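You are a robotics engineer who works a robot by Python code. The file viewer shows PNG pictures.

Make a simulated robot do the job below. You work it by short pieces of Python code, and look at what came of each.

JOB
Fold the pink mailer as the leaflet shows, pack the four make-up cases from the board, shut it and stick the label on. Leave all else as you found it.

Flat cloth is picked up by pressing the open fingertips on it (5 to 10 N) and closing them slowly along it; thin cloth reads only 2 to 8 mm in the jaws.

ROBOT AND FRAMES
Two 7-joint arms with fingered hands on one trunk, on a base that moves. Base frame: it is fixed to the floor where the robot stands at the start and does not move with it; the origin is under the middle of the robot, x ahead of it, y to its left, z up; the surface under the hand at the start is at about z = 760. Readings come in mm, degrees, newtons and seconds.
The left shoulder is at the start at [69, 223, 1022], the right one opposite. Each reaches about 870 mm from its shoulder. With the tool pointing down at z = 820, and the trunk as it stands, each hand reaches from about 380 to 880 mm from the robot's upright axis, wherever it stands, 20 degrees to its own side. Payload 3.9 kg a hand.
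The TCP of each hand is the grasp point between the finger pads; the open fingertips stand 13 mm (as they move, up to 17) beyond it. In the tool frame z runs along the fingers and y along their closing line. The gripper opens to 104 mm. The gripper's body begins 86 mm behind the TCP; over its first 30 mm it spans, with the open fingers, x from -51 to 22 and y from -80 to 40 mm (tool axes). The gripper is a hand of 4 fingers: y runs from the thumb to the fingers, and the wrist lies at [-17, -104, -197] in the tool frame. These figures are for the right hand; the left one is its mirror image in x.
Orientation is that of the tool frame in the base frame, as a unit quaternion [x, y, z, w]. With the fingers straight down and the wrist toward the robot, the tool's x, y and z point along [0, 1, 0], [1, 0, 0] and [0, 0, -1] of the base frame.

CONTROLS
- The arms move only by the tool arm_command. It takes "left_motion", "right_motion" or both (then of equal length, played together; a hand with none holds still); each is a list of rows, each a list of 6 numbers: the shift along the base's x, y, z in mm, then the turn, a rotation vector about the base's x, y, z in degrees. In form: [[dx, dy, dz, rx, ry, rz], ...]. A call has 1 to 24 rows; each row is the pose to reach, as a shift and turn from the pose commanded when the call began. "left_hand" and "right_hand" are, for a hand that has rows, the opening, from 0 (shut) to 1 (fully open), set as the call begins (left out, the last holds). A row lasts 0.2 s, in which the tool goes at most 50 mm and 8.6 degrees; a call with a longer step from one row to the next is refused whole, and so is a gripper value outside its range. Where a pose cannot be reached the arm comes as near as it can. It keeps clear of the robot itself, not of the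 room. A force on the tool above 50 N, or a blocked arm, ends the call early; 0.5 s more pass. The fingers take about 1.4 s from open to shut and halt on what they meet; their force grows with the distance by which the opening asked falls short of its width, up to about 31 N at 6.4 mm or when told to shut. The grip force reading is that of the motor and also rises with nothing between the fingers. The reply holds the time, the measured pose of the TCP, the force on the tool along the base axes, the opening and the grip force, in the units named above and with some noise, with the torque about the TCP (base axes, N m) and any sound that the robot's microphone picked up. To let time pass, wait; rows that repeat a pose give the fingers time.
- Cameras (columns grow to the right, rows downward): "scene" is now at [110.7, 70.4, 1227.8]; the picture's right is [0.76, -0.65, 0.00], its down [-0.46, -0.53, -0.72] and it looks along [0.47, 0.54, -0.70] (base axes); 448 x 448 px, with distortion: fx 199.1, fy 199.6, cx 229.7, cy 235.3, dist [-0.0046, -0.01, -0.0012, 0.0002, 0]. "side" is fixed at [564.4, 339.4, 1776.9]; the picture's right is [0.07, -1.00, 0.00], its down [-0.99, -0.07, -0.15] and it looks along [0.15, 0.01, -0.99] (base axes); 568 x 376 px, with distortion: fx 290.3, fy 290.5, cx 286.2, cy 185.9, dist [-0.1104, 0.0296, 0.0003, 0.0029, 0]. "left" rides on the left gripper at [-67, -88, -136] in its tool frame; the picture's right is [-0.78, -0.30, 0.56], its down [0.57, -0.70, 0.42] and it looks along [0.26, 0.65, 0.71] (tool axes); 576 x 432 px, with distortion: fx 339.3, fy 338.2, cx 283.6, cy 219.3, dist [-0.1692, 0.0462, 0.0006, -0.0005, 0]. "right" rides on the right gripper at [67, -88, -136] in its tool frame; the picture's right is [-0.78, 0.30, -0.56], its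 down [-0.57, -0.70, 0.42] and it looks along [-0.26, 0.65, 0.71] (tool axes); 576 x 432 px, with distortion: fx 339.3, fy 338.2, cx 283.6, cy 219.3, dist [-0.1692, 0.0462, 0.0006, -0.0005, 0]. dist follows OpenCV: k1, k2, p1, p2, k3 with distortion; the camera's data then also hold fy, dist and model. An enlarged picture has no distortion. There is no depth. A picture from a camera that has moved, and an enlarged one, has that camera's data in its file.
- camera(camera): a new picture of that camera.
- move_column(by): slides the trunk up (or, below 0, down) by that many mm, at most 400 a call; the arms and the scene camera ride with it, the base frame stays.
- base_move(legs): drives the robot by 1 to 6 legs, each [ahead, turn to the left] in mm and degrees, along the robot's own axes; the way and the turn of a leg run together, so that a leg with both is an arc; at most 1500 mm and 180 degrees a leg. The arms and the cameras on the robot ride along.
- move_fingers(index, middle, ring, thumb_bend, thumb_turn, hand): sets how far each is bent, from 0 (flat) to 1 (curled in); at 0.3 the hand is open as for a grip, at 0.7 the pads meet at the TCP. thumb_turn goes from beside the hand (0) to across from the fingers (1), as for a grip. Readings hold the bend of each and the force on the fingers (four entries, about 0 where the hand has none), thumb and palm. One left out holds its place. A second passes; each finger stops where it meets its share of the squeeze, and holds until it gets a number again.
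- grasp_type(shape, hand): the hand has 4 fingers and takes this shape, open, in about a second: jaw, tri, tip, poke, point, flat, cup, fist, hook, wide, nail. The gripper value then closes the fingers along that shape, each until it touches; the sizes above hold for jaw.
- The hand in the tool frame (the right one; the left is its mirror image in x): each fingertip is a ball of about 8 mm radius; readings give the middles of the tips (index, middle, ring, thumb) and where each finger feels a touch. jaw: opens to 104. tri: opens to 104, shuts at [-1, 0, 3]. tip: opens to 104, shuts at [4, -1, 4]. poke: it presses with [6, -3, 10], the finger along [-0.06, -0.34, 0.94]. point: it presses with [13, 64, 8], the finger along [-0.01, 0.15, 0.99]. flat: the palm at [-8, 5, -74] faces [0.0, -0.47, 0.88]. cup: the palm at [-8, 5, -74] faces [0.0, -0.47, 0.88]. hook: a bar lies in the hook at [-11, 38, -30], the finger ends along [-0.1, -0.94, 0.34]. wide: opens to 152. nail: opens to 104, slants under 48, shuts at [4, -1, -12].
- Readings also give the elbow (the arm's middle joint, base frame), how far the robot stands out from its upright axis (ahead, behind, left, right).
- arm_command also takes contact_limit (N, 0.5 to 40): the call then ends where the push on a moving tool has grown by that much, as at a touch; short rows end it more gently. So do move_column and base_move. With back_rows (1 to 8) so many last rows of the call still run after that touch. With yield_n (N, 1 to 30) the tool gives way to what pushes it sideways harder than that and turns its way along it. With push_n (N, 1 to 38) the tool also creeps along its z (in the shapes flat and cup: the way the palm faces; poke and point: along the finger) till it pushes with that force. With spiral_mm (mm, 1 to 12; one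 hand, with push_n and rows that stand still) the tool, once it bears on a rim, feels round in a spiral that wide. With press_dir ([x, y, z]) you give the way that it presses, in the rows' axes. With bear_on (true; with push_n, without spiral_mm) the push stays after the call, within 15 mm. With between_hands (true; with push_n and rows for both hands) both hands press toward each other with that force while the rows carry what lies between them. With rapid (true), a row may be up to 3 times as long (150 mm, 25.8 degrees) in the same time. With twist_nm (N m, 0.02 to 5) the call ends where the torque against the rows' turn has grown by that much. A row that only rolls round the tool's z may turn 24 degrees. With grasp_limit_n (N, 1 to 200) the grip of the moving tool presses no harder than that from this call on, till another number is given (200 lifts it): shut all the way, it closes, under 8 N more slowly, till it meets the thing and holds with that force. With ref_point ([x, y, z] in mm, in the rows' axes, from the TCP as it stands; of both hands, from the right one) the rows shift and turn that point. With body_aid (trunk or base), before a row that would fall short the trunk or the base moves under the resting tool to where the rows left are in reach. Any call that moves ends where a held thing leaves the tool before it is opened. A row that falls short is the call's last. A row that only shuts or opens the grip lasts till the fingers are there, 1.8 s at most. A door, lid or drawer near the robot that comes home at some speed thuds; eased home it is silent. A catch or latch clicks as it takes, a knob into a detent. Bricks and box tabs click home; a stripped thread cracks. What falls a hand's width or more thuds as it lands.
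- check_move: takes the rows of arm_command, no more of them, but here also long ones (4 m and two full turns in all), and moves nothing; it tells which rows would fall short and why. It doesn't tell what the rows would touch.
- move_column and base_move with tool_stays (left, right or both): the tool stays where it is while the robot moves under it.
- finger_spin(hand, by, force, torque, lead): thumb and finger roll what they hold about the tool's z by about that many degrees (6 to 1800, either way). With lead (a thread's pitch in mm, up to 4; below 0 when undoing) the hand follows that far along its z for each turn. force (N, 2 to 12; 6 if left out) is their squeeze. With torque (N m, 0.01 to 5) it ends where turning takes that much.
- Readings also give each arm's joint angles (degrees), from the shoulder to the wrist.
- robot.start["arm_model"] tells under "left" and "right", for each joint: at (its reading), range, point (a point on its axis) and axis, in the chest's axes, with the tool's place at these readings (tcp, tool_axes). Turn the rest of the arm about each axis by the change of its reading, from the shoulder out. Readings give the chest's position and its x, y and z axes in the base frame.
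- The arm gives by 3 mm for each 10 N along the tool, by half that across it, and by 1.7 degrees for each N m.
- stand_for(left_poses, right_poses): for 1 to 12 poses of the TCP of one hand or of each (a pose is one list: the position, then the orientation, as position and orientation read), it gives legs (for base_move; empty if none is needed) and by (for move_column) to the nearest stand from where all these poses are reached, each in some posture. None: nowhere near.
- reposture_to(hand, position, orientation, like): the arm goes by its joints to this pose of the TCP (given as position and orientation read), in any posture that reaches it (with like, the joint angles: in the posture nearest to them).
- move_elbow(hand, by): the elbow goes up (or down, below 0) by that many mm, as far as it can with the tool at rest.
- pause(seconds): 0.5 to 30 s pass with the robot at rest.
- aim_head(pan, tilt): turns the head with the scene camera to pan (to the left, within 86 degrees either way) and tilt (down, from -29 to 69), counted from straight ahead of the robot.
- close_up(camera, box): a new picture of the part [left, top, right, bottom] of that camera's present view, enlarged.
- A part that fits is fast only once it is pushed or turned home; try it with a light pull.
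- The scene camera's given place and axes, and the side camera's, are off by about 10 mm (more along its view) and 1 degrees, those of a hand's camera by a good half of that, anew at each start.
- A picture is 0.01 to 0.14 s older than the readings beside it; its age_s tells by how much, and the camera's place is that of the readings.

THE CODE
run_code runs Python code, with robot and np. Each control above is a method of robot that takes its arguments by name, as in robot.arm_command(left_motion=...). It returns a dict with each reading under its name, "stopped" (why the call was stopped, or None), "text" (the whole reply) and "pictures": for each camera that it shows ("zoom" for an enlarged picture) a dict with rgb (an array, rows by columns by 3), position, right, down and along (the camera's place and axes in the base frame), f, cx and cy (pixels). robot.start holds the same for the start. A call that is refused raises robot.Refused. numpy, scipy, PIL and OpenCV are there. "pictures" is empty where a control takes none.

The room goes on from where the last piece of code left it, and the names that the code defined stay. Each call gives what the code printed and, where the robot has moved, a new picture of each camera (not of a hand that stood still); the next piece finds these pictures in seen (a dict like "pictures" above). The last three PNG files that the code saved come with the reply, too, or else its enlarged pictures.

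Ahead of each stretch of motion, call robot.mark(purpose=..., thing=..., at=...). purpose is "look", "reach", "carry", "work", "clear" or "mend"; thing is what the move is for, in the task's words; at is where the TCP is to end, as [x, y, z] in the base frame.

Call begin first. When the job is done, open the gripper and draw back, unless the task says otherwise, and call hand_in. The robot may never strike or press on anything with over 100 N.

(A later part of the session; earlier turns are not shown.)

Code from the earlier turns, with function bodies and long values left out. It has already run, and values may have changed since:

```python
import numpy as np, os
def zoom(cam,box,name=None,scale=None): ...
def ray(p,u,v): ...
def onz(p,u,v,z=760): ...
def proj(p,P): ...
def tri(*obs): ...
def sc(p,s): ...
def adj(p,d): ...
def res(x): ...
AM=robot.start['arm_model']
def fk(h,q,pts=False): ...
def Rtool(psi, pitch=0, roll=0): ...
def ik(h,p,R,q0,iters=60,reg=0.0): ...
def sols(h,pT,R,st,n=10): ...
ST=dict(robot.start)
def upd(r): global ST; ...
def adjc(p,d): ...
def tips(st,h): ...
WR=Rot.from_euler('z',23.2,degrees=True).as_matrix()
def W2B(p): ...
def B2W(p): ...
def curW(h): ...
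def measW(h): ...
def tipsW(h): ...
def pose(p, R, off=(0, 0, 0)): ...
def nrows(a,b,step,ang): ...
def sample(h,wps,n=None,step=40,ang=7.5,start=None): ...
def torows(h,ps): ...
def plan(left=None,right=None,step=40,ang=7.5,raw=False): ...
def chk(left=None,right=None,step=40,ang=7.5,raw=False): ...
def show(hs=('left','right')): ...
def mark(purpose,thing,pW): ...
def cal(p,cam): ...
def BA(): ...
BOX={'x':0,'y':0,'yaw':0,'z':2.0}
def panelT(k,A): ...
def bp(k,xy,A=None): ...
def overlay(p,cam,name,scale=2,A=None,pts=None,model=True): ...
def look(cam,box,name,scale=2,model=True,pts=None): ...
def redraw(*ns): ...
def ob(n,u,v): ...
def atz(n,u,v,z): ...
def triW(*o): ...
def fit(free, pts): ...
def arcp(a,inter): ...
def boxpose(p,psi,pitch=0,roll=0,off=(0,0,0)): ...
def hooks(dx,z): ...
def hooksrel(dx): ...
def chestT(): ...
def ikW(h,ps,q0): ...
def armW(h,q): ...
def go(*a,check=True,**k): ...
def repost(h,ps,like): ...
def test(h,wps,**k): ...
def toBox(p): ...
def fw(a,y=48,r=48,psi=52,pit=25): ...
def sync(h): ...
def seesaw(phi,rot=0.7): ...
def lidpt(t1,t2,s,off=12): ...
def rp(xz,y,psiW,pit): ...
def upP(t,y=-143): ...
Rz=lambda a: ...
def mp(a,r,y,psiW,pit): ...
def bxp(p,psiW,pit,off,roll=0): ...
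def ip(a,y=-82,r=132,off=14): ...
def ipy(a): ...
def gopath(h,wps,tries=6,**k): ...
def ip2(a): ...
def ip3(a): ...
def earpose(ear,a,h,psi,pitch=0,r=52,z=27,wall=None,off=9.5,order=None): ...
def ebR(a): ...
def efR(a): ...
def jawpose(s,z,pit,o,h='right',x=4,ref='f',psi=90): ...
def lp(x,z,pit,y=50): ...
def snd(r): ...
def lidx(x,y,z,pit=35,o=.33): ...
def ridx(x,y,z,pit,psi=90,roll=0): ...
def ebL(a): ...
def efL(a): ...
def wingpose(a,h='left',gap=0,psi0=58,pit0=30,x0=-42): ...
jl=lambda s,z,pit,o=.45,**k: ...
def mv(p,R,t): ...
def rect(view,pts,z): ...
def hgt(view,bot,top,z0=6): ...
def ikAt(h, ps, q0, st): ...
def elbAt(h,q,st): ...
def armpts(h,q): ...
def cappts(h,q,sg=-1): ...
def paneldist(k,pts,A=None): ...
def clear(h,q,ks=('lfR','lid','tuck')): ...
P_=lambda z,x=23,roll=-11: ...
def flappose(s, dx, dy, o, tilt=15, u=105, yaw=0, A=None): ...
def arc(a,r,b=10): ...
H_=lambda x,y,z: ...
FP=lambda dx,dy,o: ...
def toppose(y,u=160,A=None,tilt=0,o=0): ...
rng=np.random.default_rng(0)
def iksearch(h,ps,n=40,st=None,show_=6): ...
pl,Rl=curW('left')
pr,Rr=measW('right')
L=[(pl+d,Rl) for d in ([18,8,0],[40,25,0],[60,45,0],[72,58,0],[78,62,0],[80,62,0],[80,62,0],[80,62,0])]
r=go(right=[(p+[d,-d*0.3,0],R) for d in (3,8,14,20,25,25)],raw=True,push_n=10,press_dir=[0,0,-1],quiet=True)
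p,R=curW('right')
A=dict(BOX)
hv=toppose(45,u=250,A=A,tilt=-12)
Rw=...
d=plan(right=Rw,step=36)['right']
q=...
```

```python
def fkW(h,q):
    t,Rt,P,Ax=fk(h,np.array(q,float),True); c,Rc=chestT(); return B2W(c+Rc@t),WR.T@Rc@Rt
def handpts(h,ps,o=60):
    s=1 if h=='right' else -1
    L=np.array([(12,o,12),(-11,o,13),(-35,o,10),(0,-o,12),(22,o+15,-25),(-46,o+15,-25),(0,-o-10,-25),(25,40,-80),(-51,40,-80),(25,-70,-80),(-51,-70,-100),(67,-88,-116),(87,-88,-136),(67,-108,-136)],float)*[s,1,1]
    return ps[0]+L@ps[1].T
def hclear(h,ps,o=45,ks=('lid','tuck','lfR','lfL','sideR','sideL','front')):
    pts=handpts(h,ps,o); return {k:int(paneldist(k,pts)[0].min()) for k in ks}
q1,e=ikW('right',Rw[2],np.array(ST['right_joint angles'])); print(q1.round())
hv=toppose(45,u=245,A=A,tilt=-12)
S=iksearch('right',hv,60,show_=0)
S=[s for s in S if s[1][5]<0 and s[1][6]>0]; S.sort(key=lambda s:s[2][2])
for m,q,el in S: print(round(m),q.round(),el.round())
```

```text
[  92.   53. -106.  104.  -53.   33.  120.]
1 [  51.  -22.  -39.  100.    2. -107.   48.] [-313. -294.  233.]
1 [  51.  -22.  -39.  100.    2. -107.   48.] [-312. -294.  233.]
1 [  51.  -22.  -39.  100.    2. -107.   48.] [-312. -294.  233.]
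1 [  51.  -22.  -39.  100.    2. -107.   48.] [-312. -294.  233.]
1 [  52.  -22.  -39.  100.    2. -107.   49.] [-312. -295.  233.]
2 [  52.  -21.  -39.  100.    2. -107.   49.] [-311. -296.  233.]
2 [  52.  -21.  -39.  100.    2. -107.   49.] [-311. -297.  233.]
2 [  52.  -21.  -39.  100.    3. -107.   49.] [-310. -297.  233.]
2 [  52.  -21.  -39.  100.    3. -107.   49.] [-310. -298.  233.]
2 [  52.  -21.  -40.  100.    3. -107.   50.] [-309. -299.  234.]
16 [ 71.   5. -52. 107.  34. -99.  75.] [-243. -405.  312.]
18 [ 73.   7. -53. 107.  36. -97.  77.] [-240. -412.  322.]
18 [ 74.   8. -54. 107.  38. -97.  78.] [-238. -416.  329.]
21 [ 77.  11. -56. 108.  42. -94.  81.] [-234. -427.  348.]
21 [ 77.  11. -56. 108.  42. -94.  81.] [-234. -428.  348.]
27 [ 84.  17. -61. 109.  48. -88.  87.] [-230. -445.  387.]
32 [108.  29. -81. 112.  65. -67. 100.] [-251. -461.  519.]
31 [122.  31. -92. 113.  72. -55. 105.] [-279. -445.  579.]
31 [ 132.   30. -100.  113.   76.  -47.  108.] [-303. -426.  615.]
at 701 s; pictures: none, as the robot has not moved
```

```python
qT,e=ikW('right',hv,[95,23,-70,111,57,-78,94]); print(qT.round(),e,armpts('right',qT)[0][3].round())
JP=[]
for t in np.linspace(0,1,11):
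    q=q1+(qT-q1)*t; ps=fkW('right',q); JP.append(ps)
    print(toBox(ps[0]).round(),ps[1][:,2].round(2),ps[1][:,1].round(2),hclear('right',ps))
```

```text
[ 95.  24. -70. 111.  57. -79.  94.] 0.1624386469993963 [-234. -460.  451.]
[ -19. -132.  115.] [ 0.1 -0.1 -1. ] [-0.   1.  -0.1] {'lid': 47, 'tuck': 56, 'lfR': 51, 'lfL': 196, 'sideR': 40, 'sideL': 199, 'front': 60}
[ 13. -63. 167.] [ 0.1  0.2 -1. ] [0.1 1.  0.2] {'lid': 12, 'tuck': 16, 'lfR': 60, 'lfL': 133, 'sideR': 73, 'sideL': 161, 'front': 112}
[ 43. -11. 223.] [ 0.2  0.3 -0.9] [0.2 0.9 0.4] {'lid': 7, 'tuck': 7, 'lfR': 73, 'lfL': 81, 'sideR': 141, 'sideL': 174, 'front': 165}
[ 72.  25. 277.] [ 0.2  0.5 -0.8] [0.3 0.8 0.5] {'lid': 24, 'tuck': 10, 'lfR': 103, 'lfL': 79, 'sideR': 204, 'sideL': 208, 'front': 218}
[ 98.  46. 321.] [ 0.3  0.5 -0.8] [0.4 0.7 0.6] {'lid': 55, 'tuck': 5, 'lfR': 136, 'lfL': 106, 'sideR': 254, 'sideL': 229, 'front': 264}
[119.  55. 352.] [ 0.3  0.6 -0.8] [0.6 0.5 0.6] {'lid': 87, 'tuck': 31, 'lfR': 159, 'lfL': 116, 'sideR': 289, 'sideL': 252, 'front': 298}
[133.  57. 367.] [ 0.4  0.5 -0.8] [0.7 0.4 0.6] {'lid': 105, 'tuck': 50, 'lfR': 175, 'lfL': 127, 'sideR': 308, 'sideL': 266, 'front': 317}
[138.  56. 368.] [ 0.3  0.5 -0.8] [0.8 0.3 0.5] {'lid': 109, 'tuck': 52, 'lfR': 185, 'lfL': 128, 'sideR': 313, 'sideL': 269, 'front': 320}
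[129.  53. 357.] [ 0.3  0.4 -0.9] [0.9 0.2 0.4] {'lid': 100, 'tuck': 40, 'lfR': 192, 'lfL': 121, 'sideR': 307, 'sideL': 262, 'front': 308}
[107.  50. 339.] [ 0.2  0.3 -0.9] [1.  0.2 0.2] {'lid': 88, 'tuck': 25, 'lfR': 188, 'lfL': 111, 'sideR': 297, 'sideL': 250, 'front': 284}
[ 71.  45. 320.] [ 0.   0.2 -1. ] [1.  0.1 0.1] {'lid': 86, 'tuck': 45, 'lfR': 155, 'lfL': 111, 'sideR': 268, 'sideL': 240, 'front': 255}
at 701 s; pictures: none, as the robot has not moved
```

```python
Bp=lambda p: np.array([BOX['x'],BOX['y'],0])+Rz(BOX['yaw'])@np.array(p,float)
pos=[(-19,-132,115),(-22,-100,170),(-18,-62,225),(-8,-25,280),(10,5,320),(30,25,345),(50,35,352),(62,42,350),(70,45,343),(72,45,332)]
Rw2=[Rw[0],Rw[1]]+[(Bp(p),JP[i][1]) for i,p in enumerate(pos)]+[hv]
d=plan(right=Rw2,step=36)['right']; print(len(d),test('right',Rw2+[toppose(45,u=160,A=A,tilt=-12)],step=36))
q=np.array(ST['right_joint angles'])
for w in d:
    q,e=ikW('right',w,q); hc=hclear('right',w); print(toBox(w[0]).round(),round(e,1),q.round(),armpts('right',q)[0][3].round(),min(hc['lid'],hc['tuck'],hc['lfR']))
```

```text
19 every row is in reach
[   8. -134.   49.] 0.0 [  84.   45. -106.   93.  -52.   32.  113.] [-281. -574.  409.] 25
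[  -7. -134.   81.] 0.0 [  88.   49. -106.  100.  -53.   32.  117.] [-290. -584.  435.] 38
[ -19. -132.  115.] 0.0 [  92.   53. -106.  104.  -53.   34.  120.] [-299. -591.  458.] 47
[ -21. -116.  143.] 0.0 [  90.   57. -102.  109.  -51.   29.  120.] [-313. -607.  456.] 48
[-22. -99. 171.] 0.0 [ 88.  60. -99. 113. -49.  25. 119.] [-326. -620.  451.] 46
[-20. -79. 201.] 0.0 [ 87.  61. -96. 116. -47.  19. 121.] [-332. -625.  449.] 41
[-17. -58. 230.] 0.0 [ 86.  62. -94. 119. -45.  13. 124.] [-334. -627.  450.] 35
[-12. -39. 260.] 0.1 [ 89.  61. -94. 121. -44.   6. 129.] [-331. -622.  460.] 35
[ -4. -19. 288.] 0.1 [ 94.  60. -97. 123. -42.  -3. 135.] [-325. -612.  480.] 28
[  7.   0. 313.] 0.0 [ 102.   57. -102.  124.  -38.  -13.  140.] [-318. -593.  508.] 41
[ 20.  15. 333.] 0.0 [ 110.   54. -106.  125.  -30.  -22.  143.] [-312. -571.  535.] 57
[ 34.  27. 346.] 0.0 [ 115.   50. -108.  125.  -20.  -29.  145.] [-308. -548.  557.] 65
[ 48.  34. 351.] 0.0 [ 120.   47. -110.  124.  -10.  -35.  146.] [-305. -525.  574.] 56
[ 57.  39. 351.] 0.0 [ 125.   43. -112.  124.    1.  -38.  147.] [-307. -502.  593.] 51
[ 65.  43. 348.] 0.0 [ 130.   40. -113.  123.   14.  -38.  147.] [-313. -477.  612.] 48
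[ 70.  45. 343.] 0.0 [ 136.   37. -114.  122.   27.  -36.  146.] [-324. -452.  632.] 45
[ 71.  45. 335.] 0.1 [ 142.   33. -116.  120.   43.  -32.  141.] [-341. -422.  652.] 45
[ 72.  45. 327.] 0.0 [ 151.   27. -119.  117.   62.  -25.  133.] [-365. -383.  671.] 46
[ 71.  45. 320.] 0.1 [ 157.   21. -120.  112.   92.  -21.  112.] [-388. -339.  679.] 46
at 701 s; pictures: scene, side
```

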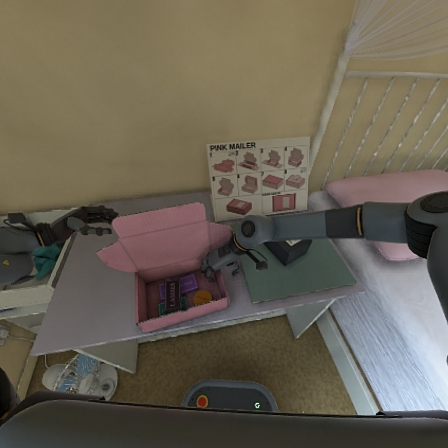

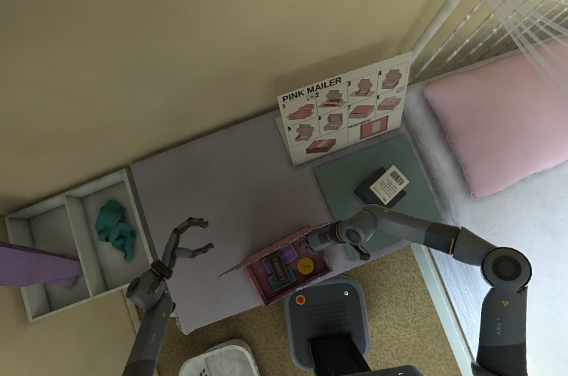

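```python
mark('reach','top of the lid',toppose(45,u=160,A=A,tilt=-12)[0])
r=go(right=d[:9],raw=True,right_hand=0.4,quiet=True); print(r['stopped']); show(['right'])
look('side',[200,200,340,310],'a',2,True)
look('scene',[80,160,270,340],'b',2,True)
```

```text
None
right W [-139.4 -119.4  281.6] cmd [-139.4 -119.4  281.6] F [ 0.2 -0.4 -0.4] w 61.4 ff [0.0, 0.0, 0.1, 0.0, 0.0, 0.0] q [ 96.  61. -99. 124. -42.  -3. 135.] elb [-326.2 -611.2  484.2]
   tipsW [[-134.9, -83.7, 298.1], [-115.4, -92.4, 299.1], [-96.5, -103.8, 302.6], [-151.9, -148.1, 258.2]] bend [0.47, 0.46, 0.47, 0.47, 0.99]
at 703 s; pictures: scene, right, side, a.png, b.png
```

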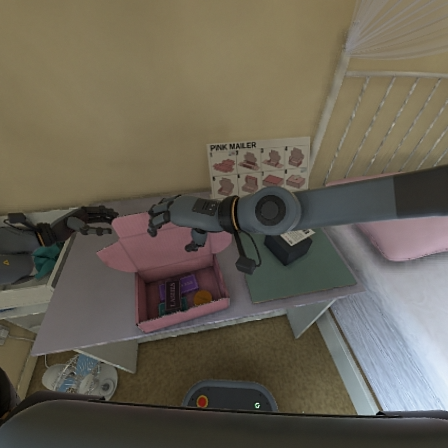

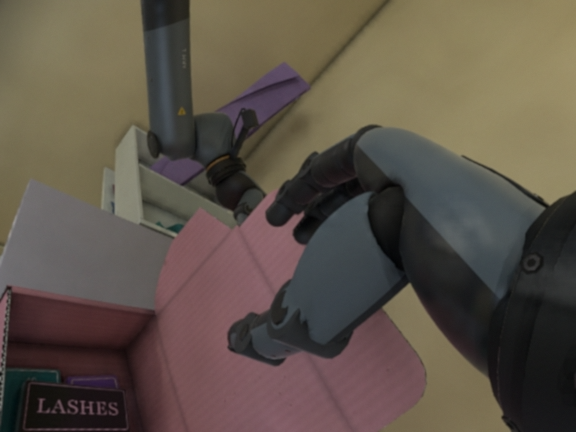

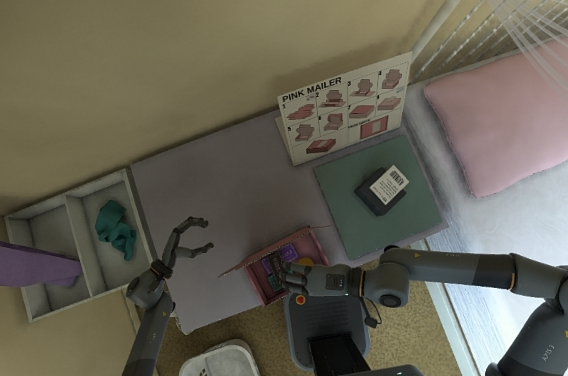

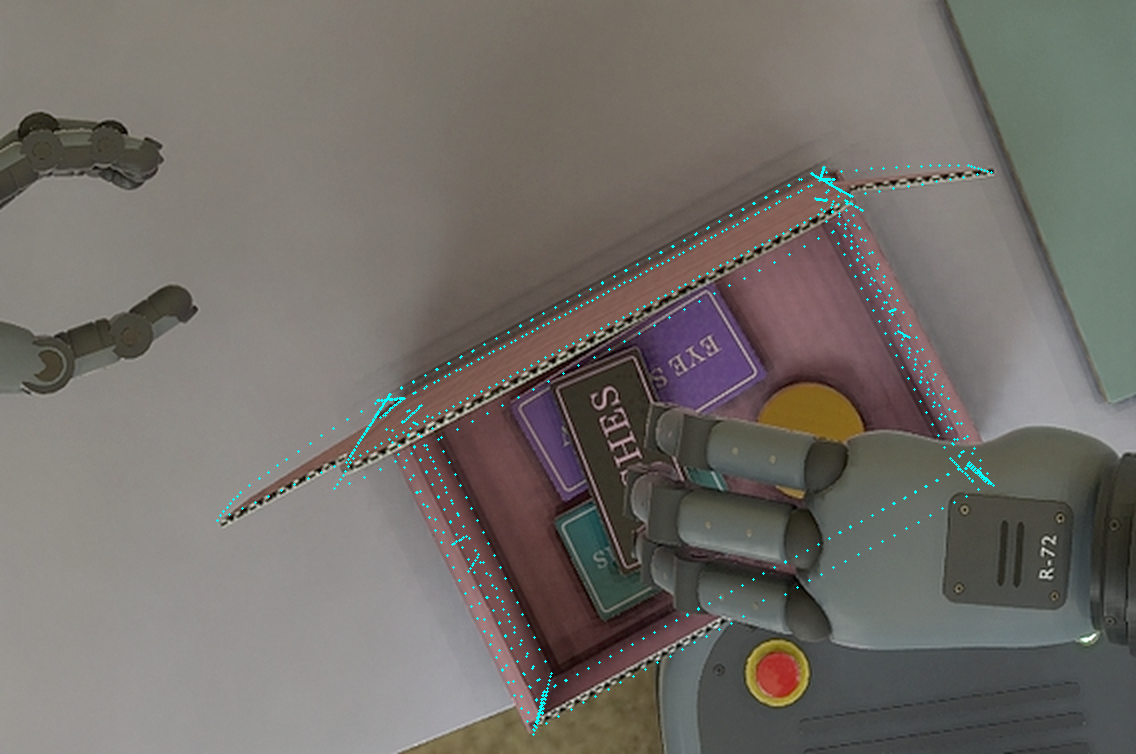

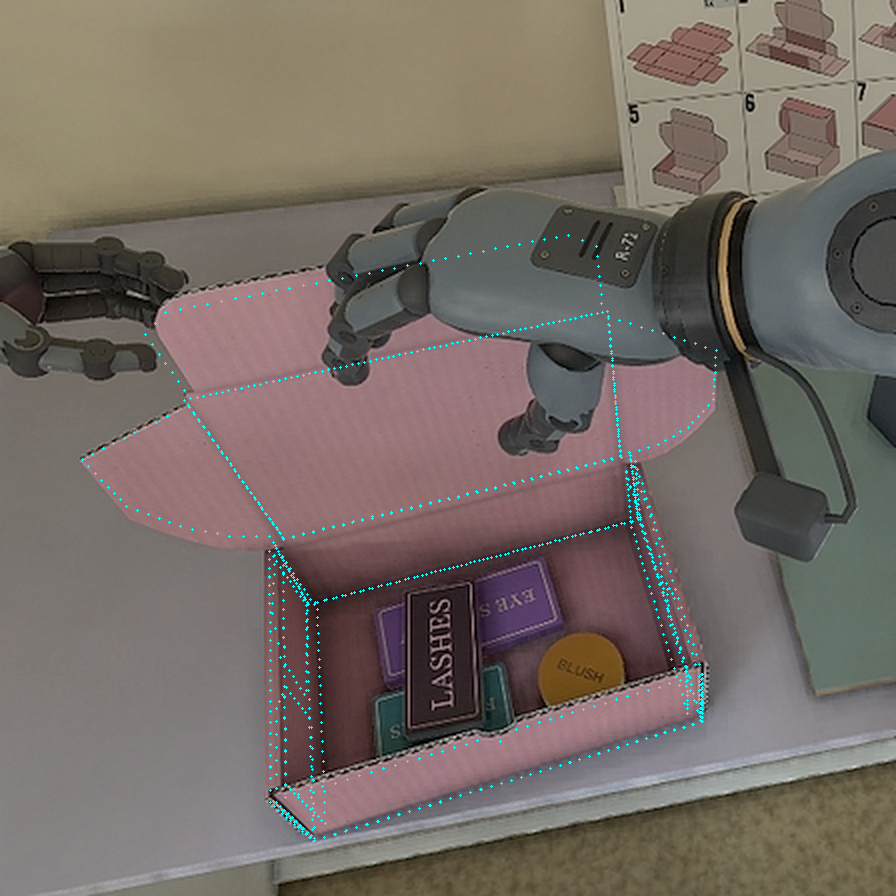

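```python
fit(['x','y','yaw','back','lid','lfL','lfR'],[('a',527,729,'front',(-152,122)),('b',270,794,'front',(-152,122)),('b',707,663,'front',(-152,-122)),('a',220,523,'lfL',(278,176)),('b',80,459,'lfL',(278,176)),('b',186,392,'lid',(308,113)),('a',994,171,'lfR',(278,-176)),('a',359,467,'tuck',(372,96)),('b',186,293,'tuck',(372,96)),('b',283,549,'back',(153,113)),('b',621,459,'back',(153,-113))])
A=dict(BOX); hv=toppose(45,u=245,A=A,tilt=-12)
q1=np.array(ST['right_joint angles']); qT,e=ikW('right',hv,[95,23,-70,111,57,-78,94])
for t in np.linspace(0,1,11):
    q=q1+(qT-q1)*t; ps=fkW('right',q); hc=hclear('right',ps,38)
    print(toBox(ps[0]).round(),hc['lid'],hc['tuck'],hc['lfR'],(handpts('right',ps,38)[:,2].min()).round())
look('side',[200,200,340,310],'a',2,True)
```

```text
{'x': -132.8, 'y': -98.6, 'yaw': 7.9, 'back': 90.9, 'lid': -0.3, 'lfL': 2.3, 'lfR': 22.7} res mm [3.6 2.1 2.4 0.5 1.5 0.9 0.9 3.1 8.1 2.6 2.4]
[ -9. -20. 282.] 75 36 125 251.0
[ 20.   2. 322.] 92 44 136 288.0
[ 49.  16. 356.] 101 51 157 321.0
[ 77.  25. 382.] 118 55 179 347.0
[101.  28. 398.] 133 69 189 363.0
[120.  29. 403.] 141 79 196 370.0
[132.  29. 398.] 140 79 200 367.0
[135.  30. 384.] 130 69 199 357.0
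[127.  33. 365.] 112 50 191 341.0
[108.  39. 342.] 94 30 174 324.0
[ 77.  45. 321.] 83 39 153 304.0
at 703 s; pictures: a.png
```

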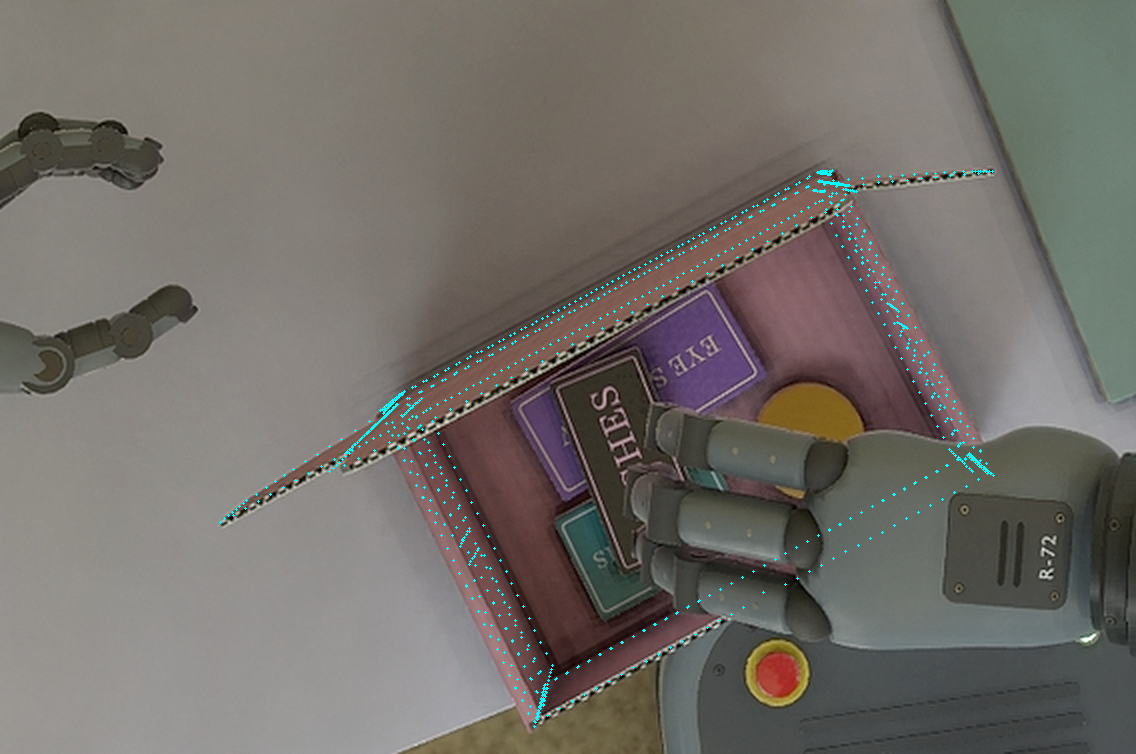

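```python
hv=toppose(45,u=252,A=A,tilt=-10)
r=repost('right',hv,qT)
look('side',[200,200,340,310],'a',2,True)
look('scene',[80,130,270,310],'b',2,True)
```

```text
None
right W [-63.1 -44.  327.3] cmd [-63.1 -44.  327.3] F [ 0.6 -0.2 -0.7] w 61.3 ff [0.0, 0.0, 0.1, 0.0, 0.0, 0.0] q [ 96.  22. -67. 106.  62. -82.  88.] elb [-228.4 -446.8  452. ]
   tipsW [[-26.9, -28.1, 325.4], [-23.6, -48.8, 321.7], [-21.1, -71.0, 321.4], [-101.7, -48.6, 323.9]] bend [0.47, 0.46, 0.47, 0.47, 0.99]
at 706 s; pictures: scene, right, side, a.png, b.png
```

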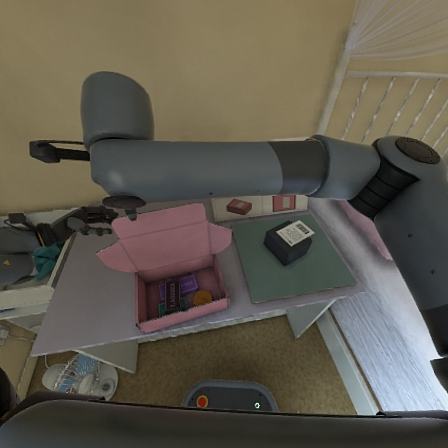

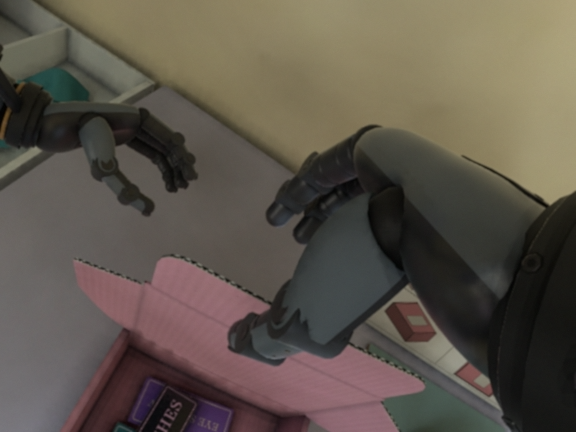

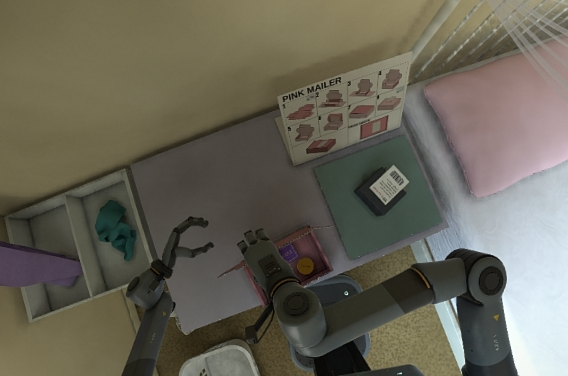

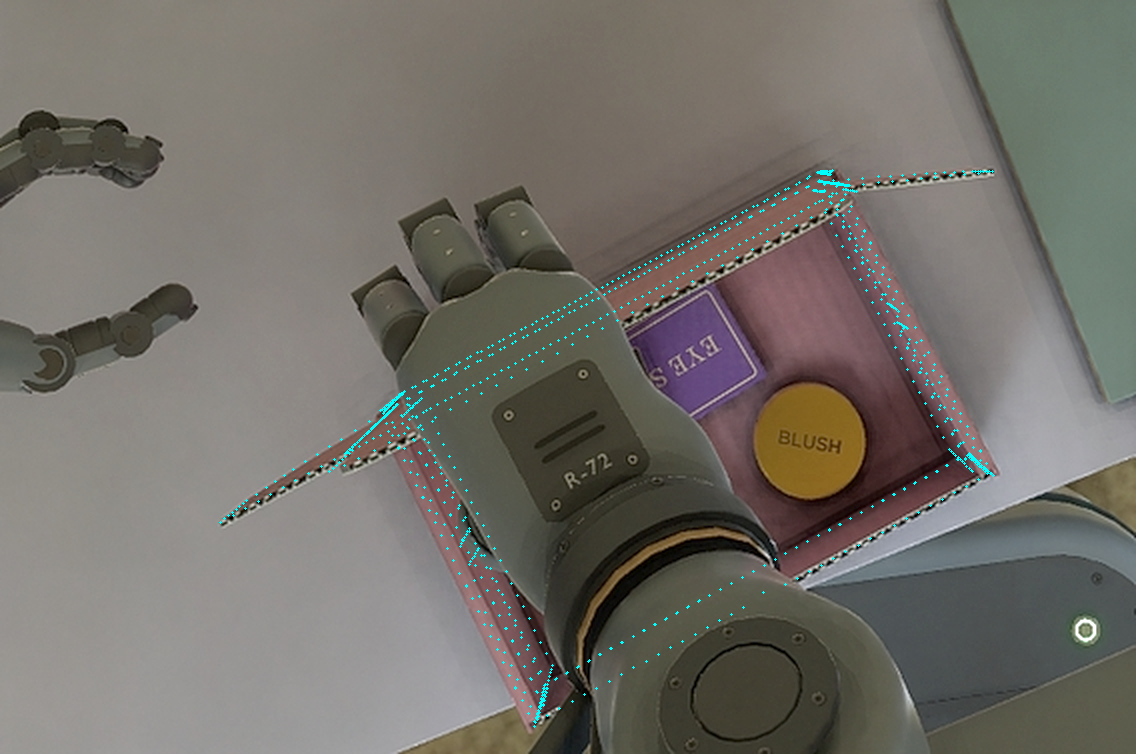

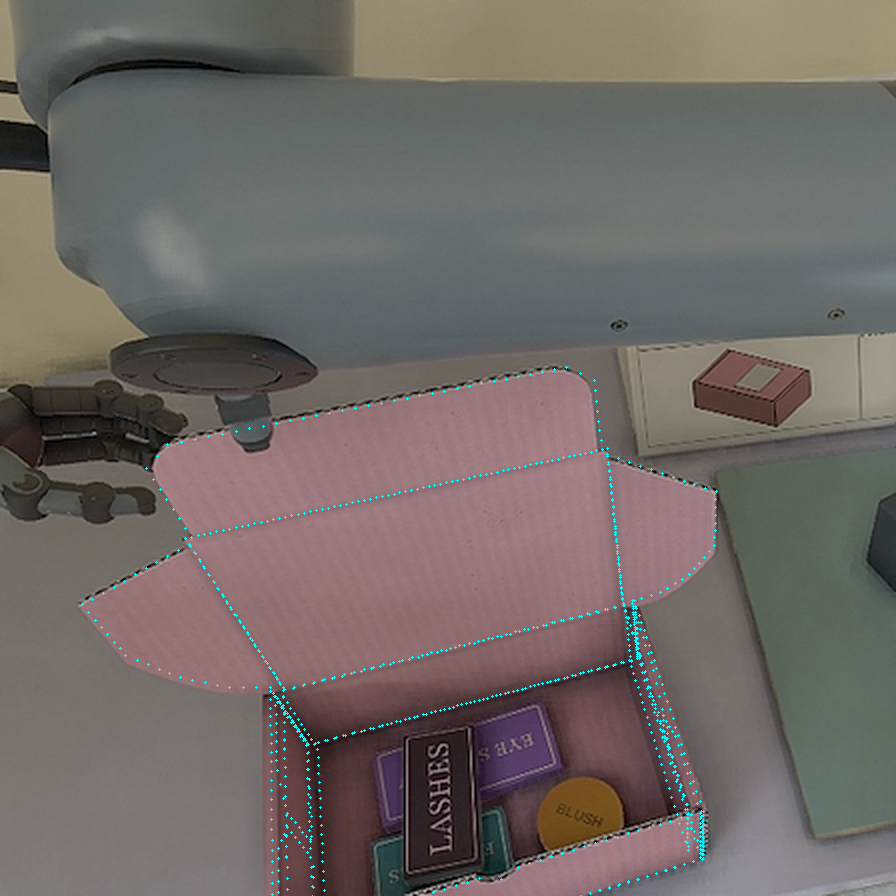

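```python
tp=toppose(50,u=168,A=A,tilt=-8)
FP=lambda dx,dy,o: flappose(1,dx,dy,o,18,yaw=-4,A=A)
r=go(right=[toppose(48,u=210,A=A,tilt=-9),tp],left=[FP(-35,66,.45),FP(-24,55,.45)],step=25,quiet=True); print(r['stopped'])
r=go(right=[tp]*10,raw=True,right_hand=0.0,grasp_limit_n=200,quiet=True); print(r['stopped'])
r=upd(robot.pause(seconds=1.0)); show(); print(r['right_fingertips'],r['right_finger_force'])
look('right',None,'c',1.6,True)
look('side',[200,200,340,310],'a',2,True)
look('scene',[80,160,270,340],'b',2,True)
```

```text
None
>> ['left_mean force: [0.02, -0.07, -0.03]', 'right_mean force: [0.09, 0.12, 0.13]', 'right_touch: [[7.2, -1.1, 3.4], [-10.8, -1.4, 1.8], [-30.5, -1.1, -0.3], [-1.1, -3.7, 2.8]]']
None
left W [-23.7  84.3 181.1] cmd [-23.9  84.3 181.2] F [-0.2 -0.2 -0.3] w 47.1 ff [0.0, 0.0, 0.0, 0.0, 0.1, 0.0] q [  67.  115. -120.  119.   54.   43.   97.] elb [-380.3  298.2  479.9]
   tipsW [[7.6, 79.5, 189.8], [6.8, 85.8, 169.8], [7.1, 95.8, 150.5], [-55.3, 79.5, 179.4]] bend [0.52, 0.52, 0.52, 0.52, 1.0]
right W [-62.7 -38.4 242.7] cmd [-62.8 -38.4 243.5] F [ 0.5 -0.8  0.1] w 0.0 ff [18.9, 5.4, 5.0, 0.1, 29.0, 0.0] q [ 91.  19. -76. 106.  52. -77.  93.] elb [-228.2 -443.6  419.5]
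   tipsW [[-61.2, -30.6, 239.5], [-57.0, -49.1, 239.7], [-55.3, -66.6, 238.6], [-71.0, -40.1, 240.9]] bend [0.7, 0.71, 0.71, 0.69, 1.0]
[[7.0, 2.5, 4.3], [-11.7, 4.1, 1.4], [-29.2, 3.4, 0.0], [-0.8, -8.5, 1.6]] 30.4
at 713 s; pictures: scene, right, left, side, c.png, a.png, b.png
```

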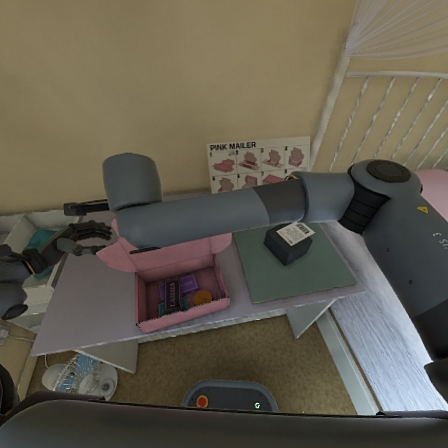

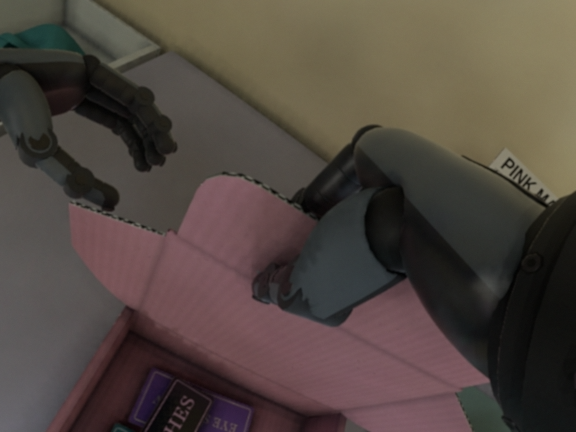

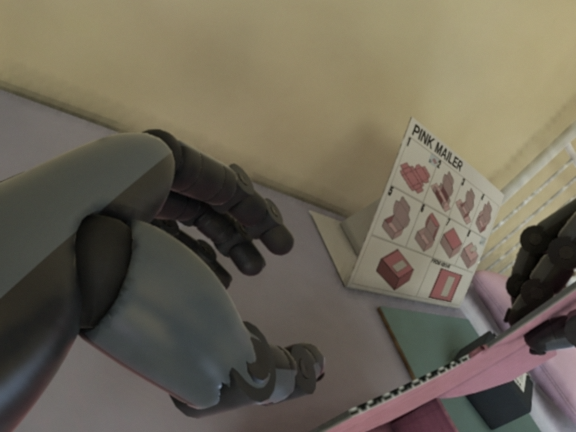

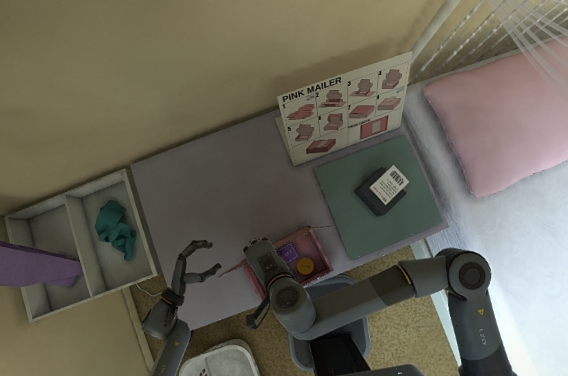

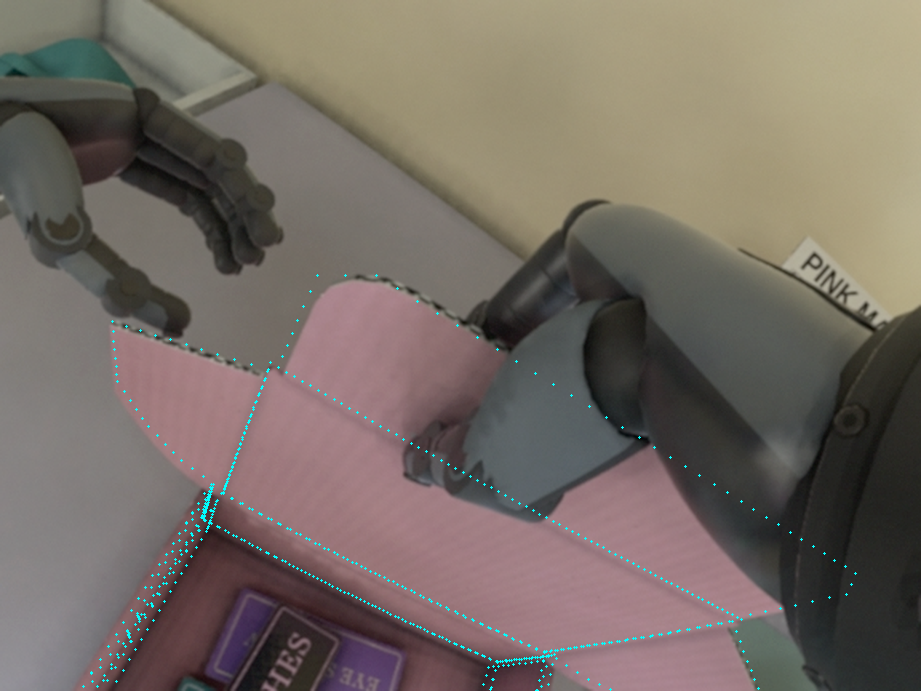

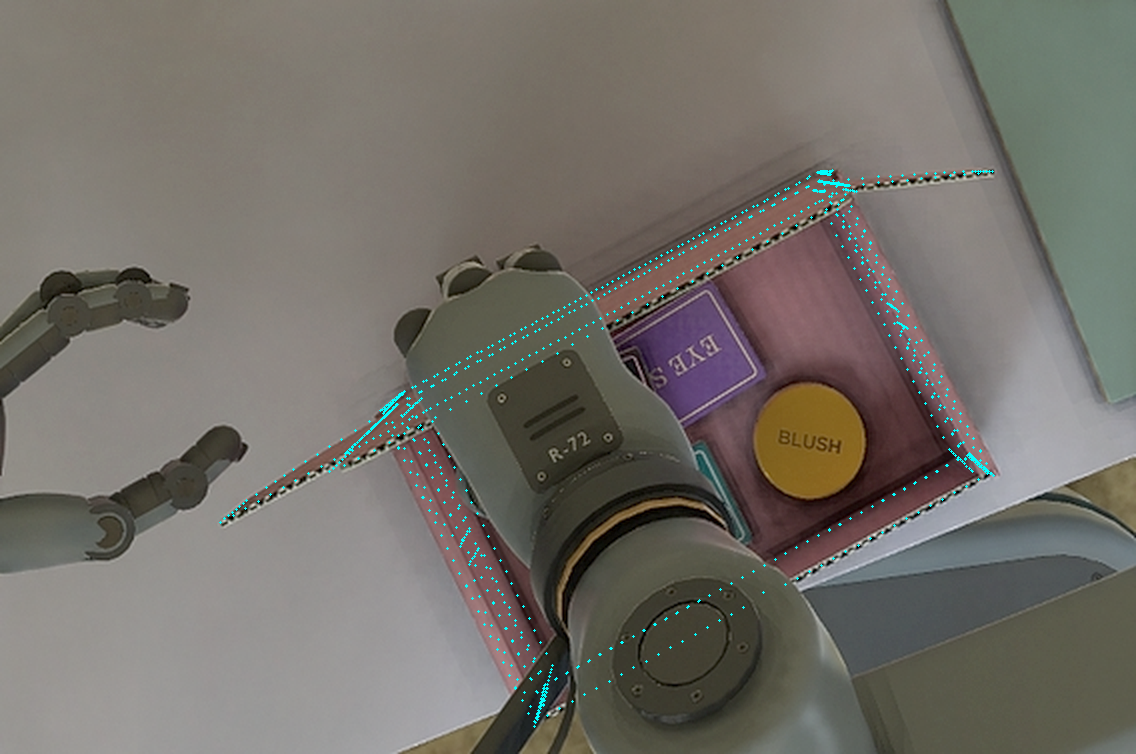

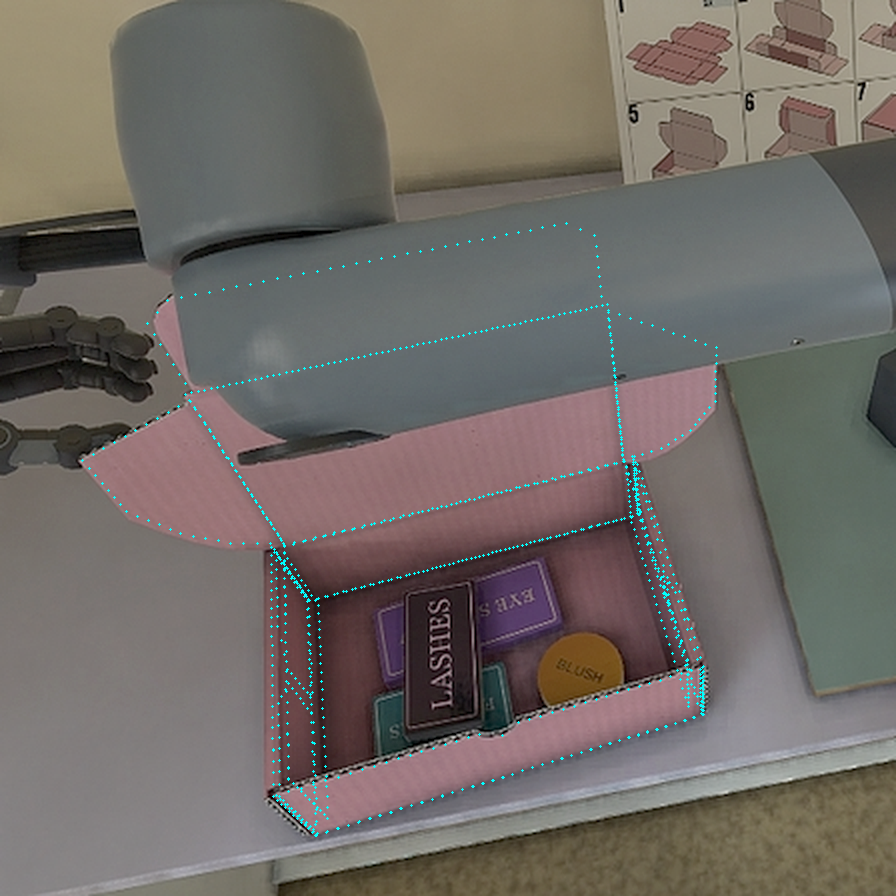

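```python
FP=lambda dx,dy,o: flappose(1,dx,dy,o,18,u=108,yaw=-6,A=A)
pr,Rr=curW('right'); cR=pr+Rr@[67,-88,-136]
for ps in (FP(45,11,.45),FP(32,-37,.25)):
    print('cam dist',np.linalg.norm(ps[0]+ps[1]@[-67,-88,-136]-cR).round())
W=[FP(*arc(a,r_),.45) for a,r_ in [(-4,53),(8,53),(20,53),(32,53),(44,52),(56,51),(66,50),(76,49),(84,48),(84,48)]]
print(test('left',W+[FP(32,-37,.25)]))
mark('work','left lid flap',W[-1][0])
r=go(left=W,raw=True,quiet=True); print(r['stopped']); show()
BOX['lfL']=84
look('right',None,'c',1.6,True)
look('side',[200,200,340,310],'a',2,True)
look('scene',[80,160,270,340],'b',2,True)
```

```text
cam dist 173.0
cam dist 137.0
every row is in reach
>> ['left_touch: [-, -, -, [-2.8, -38.0, 12.6]]', 'right_touch: [[7.0, -1.6, 3.3], [-10.8, -1.0, 1.3], [-30.0, 0.4, 0.1], [-0.1, -4.8, 3.6]]']
None
left W [-88.1  38.4 184.5] cmd [-87.3  36.4 184.3] F [0.7 2.1 0.2] w 48.0 ff [0.0, 0.1, 0.0, 0.0, 2.4, 0.1] q [  68.  123. -124.  134.   54.   38.   88.] elb [-421.6  299.2  493.1]
   tipsW [[-56.9, 32.7, 193.2], [-57.5, 39.2, 173.3], [-56.9, 49.4, 154.0], [-122.1, 33.7, 183.0]] bend [0.52, 0.52, 0.52, 0.51, 1.0]
right W [-63.1 -39.  242.6] cmd [-62.8 -38.4 243.5] F [-1.2 -1.9 -1.1] w 0.0 ff [16.1, 5.9, 7.7, 0.0, 31.5, 0.0] q [ 91.  19. -76. 106.  53. -77.  92.] elb [-227.2 -440.6  418.4]
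   tipsW [[-61.6, -31.2, 239.4], [-57.3, -48.6, 238.6], [-53.1, -66.9, 238.4], [-73.1, -41.1, 240.1]] bend [0.71, 0.71, 0.71, 0.69, 1.0]
at 715 s; pictures: scene, left, side, c.png, a.png, b.png
```

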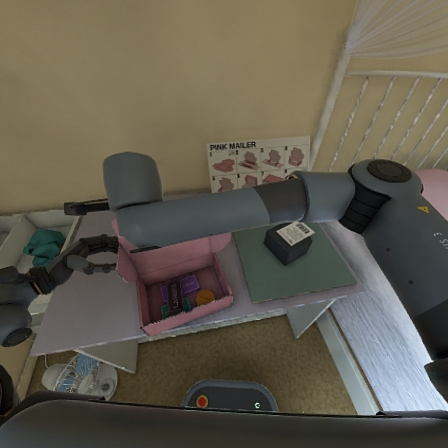

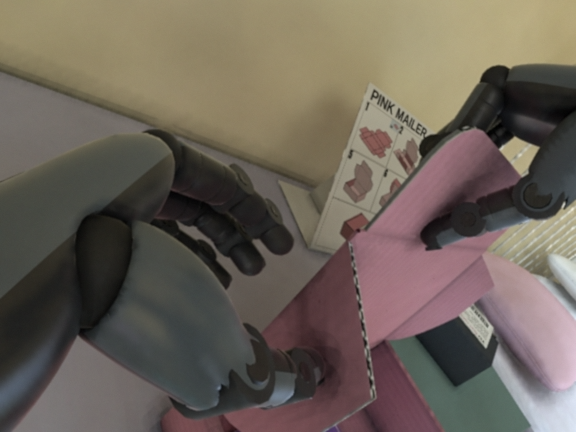

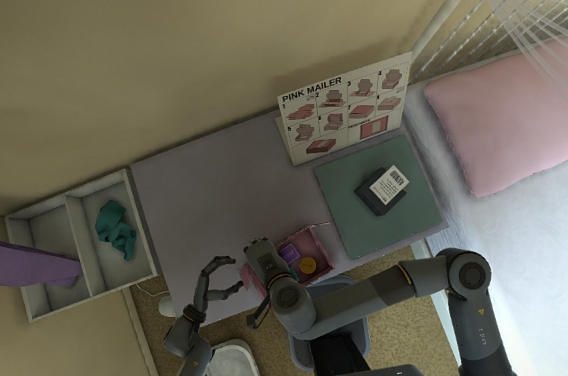

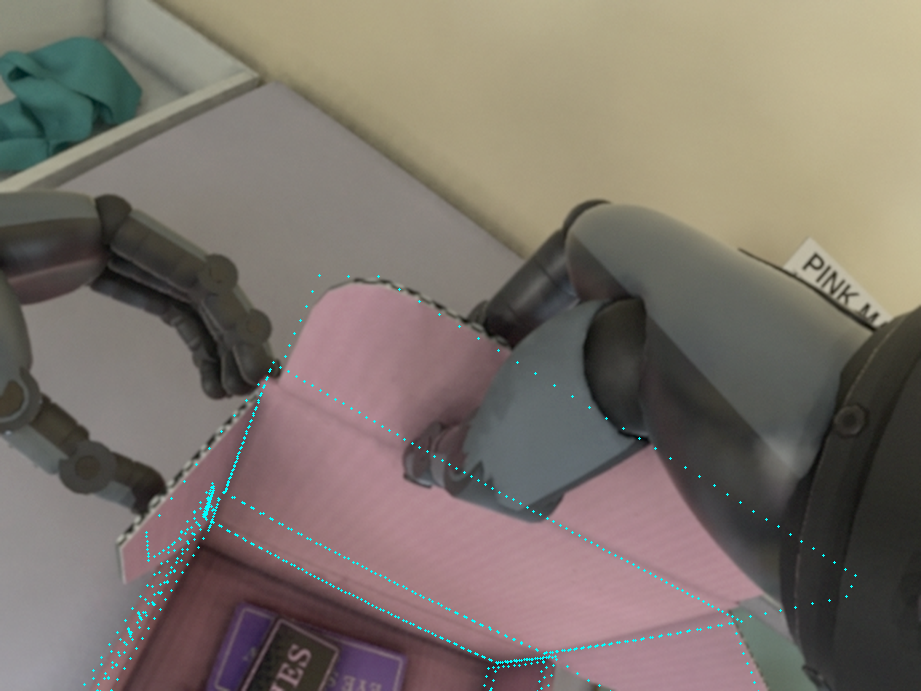

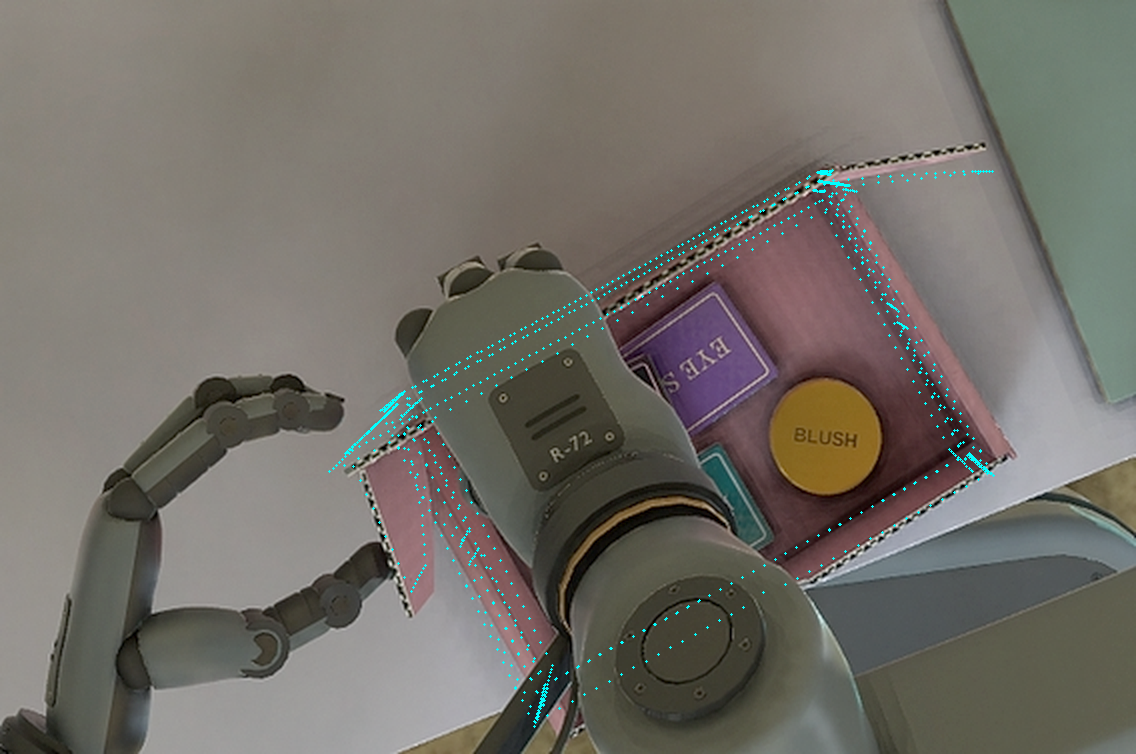

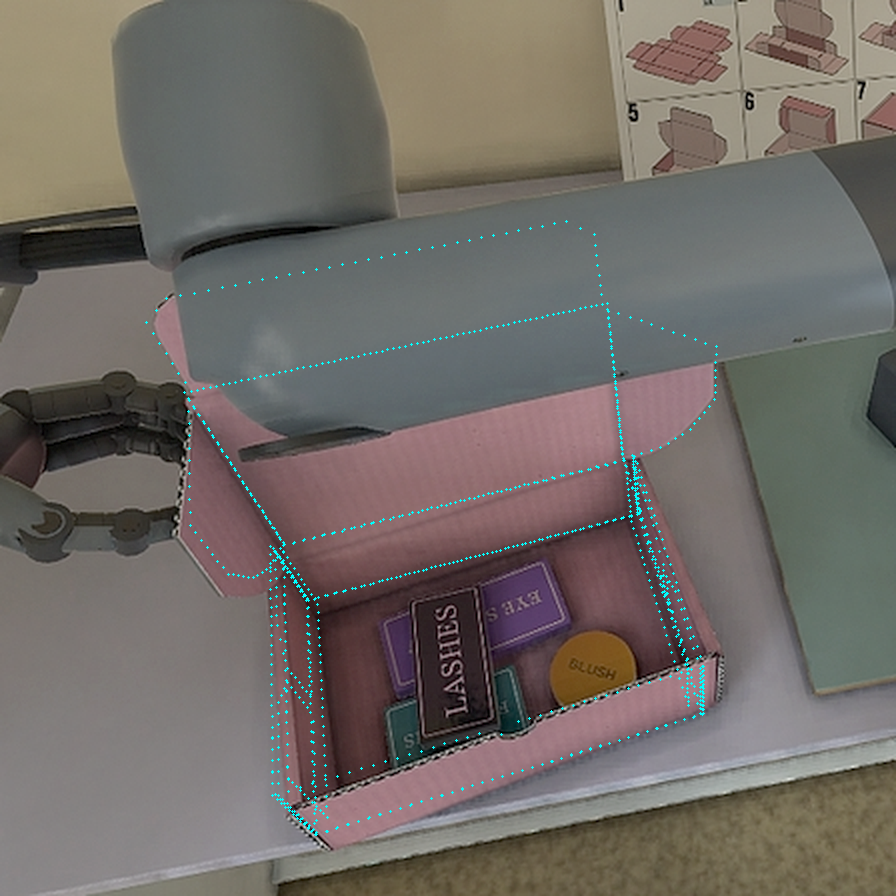

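```python
BOX['back']=88
fit(['x','y','yaw','lid','lfL','lfR'],[('a',411,616,'lfL',(278,176)),('c',117,541,'lfL',(278,176)),('c',123,584,'lfL',(228,176)),('a',361,474,'lid',(303,113)),('a',985,146,'lfR',(278,-176)),('b',290,806,'front',(-152,122)),('b',723,654,'front',(-152,-122)),('a',1014,456,'front',(-152,-122)),('a',835,172,'lid',(303,-113))])
A=dict(BOX)
R_,t_=panelT('lid',A); loc=lambda P: ((P-t_)@R_)[:,[2,1,0]]-[0,113,154]
print(loc(tipsW('left')).round(1)); print(loc(tipsW('right')).round(1))
FP=lambda dx,dy,o,yaw=-10: flappose(1,dx,dy,o,18,u=108,yaw=yaw,A=A)
print(test('left',[FP(42,0,.3),FP(32,-37,.25)]))
```

```text
{'x': -137.4, 'y': -105.3, 'yaw': 11.8, 'lid': 2.6, 'lfL': 75.5, 'lfR': 21.9} res mm [0.1 2.5 3.9 1.  0.7 4.8 2.2 2.3 2.7]
[[-25.2   5.6 117.5]
 [-25.7  12.1  97.5]
 [-28.1  22.   78.2]
 [ 38.6  19.9 107.9]]
[[ -8.  -55.9 163.8]
 [ -8.7 -73.9 163. ]
 [ -9.  -92.7 162.9]
 [  5.3 -63.3 164.7]]
every row is in reach
at 715 s; pictures: scene, side
```

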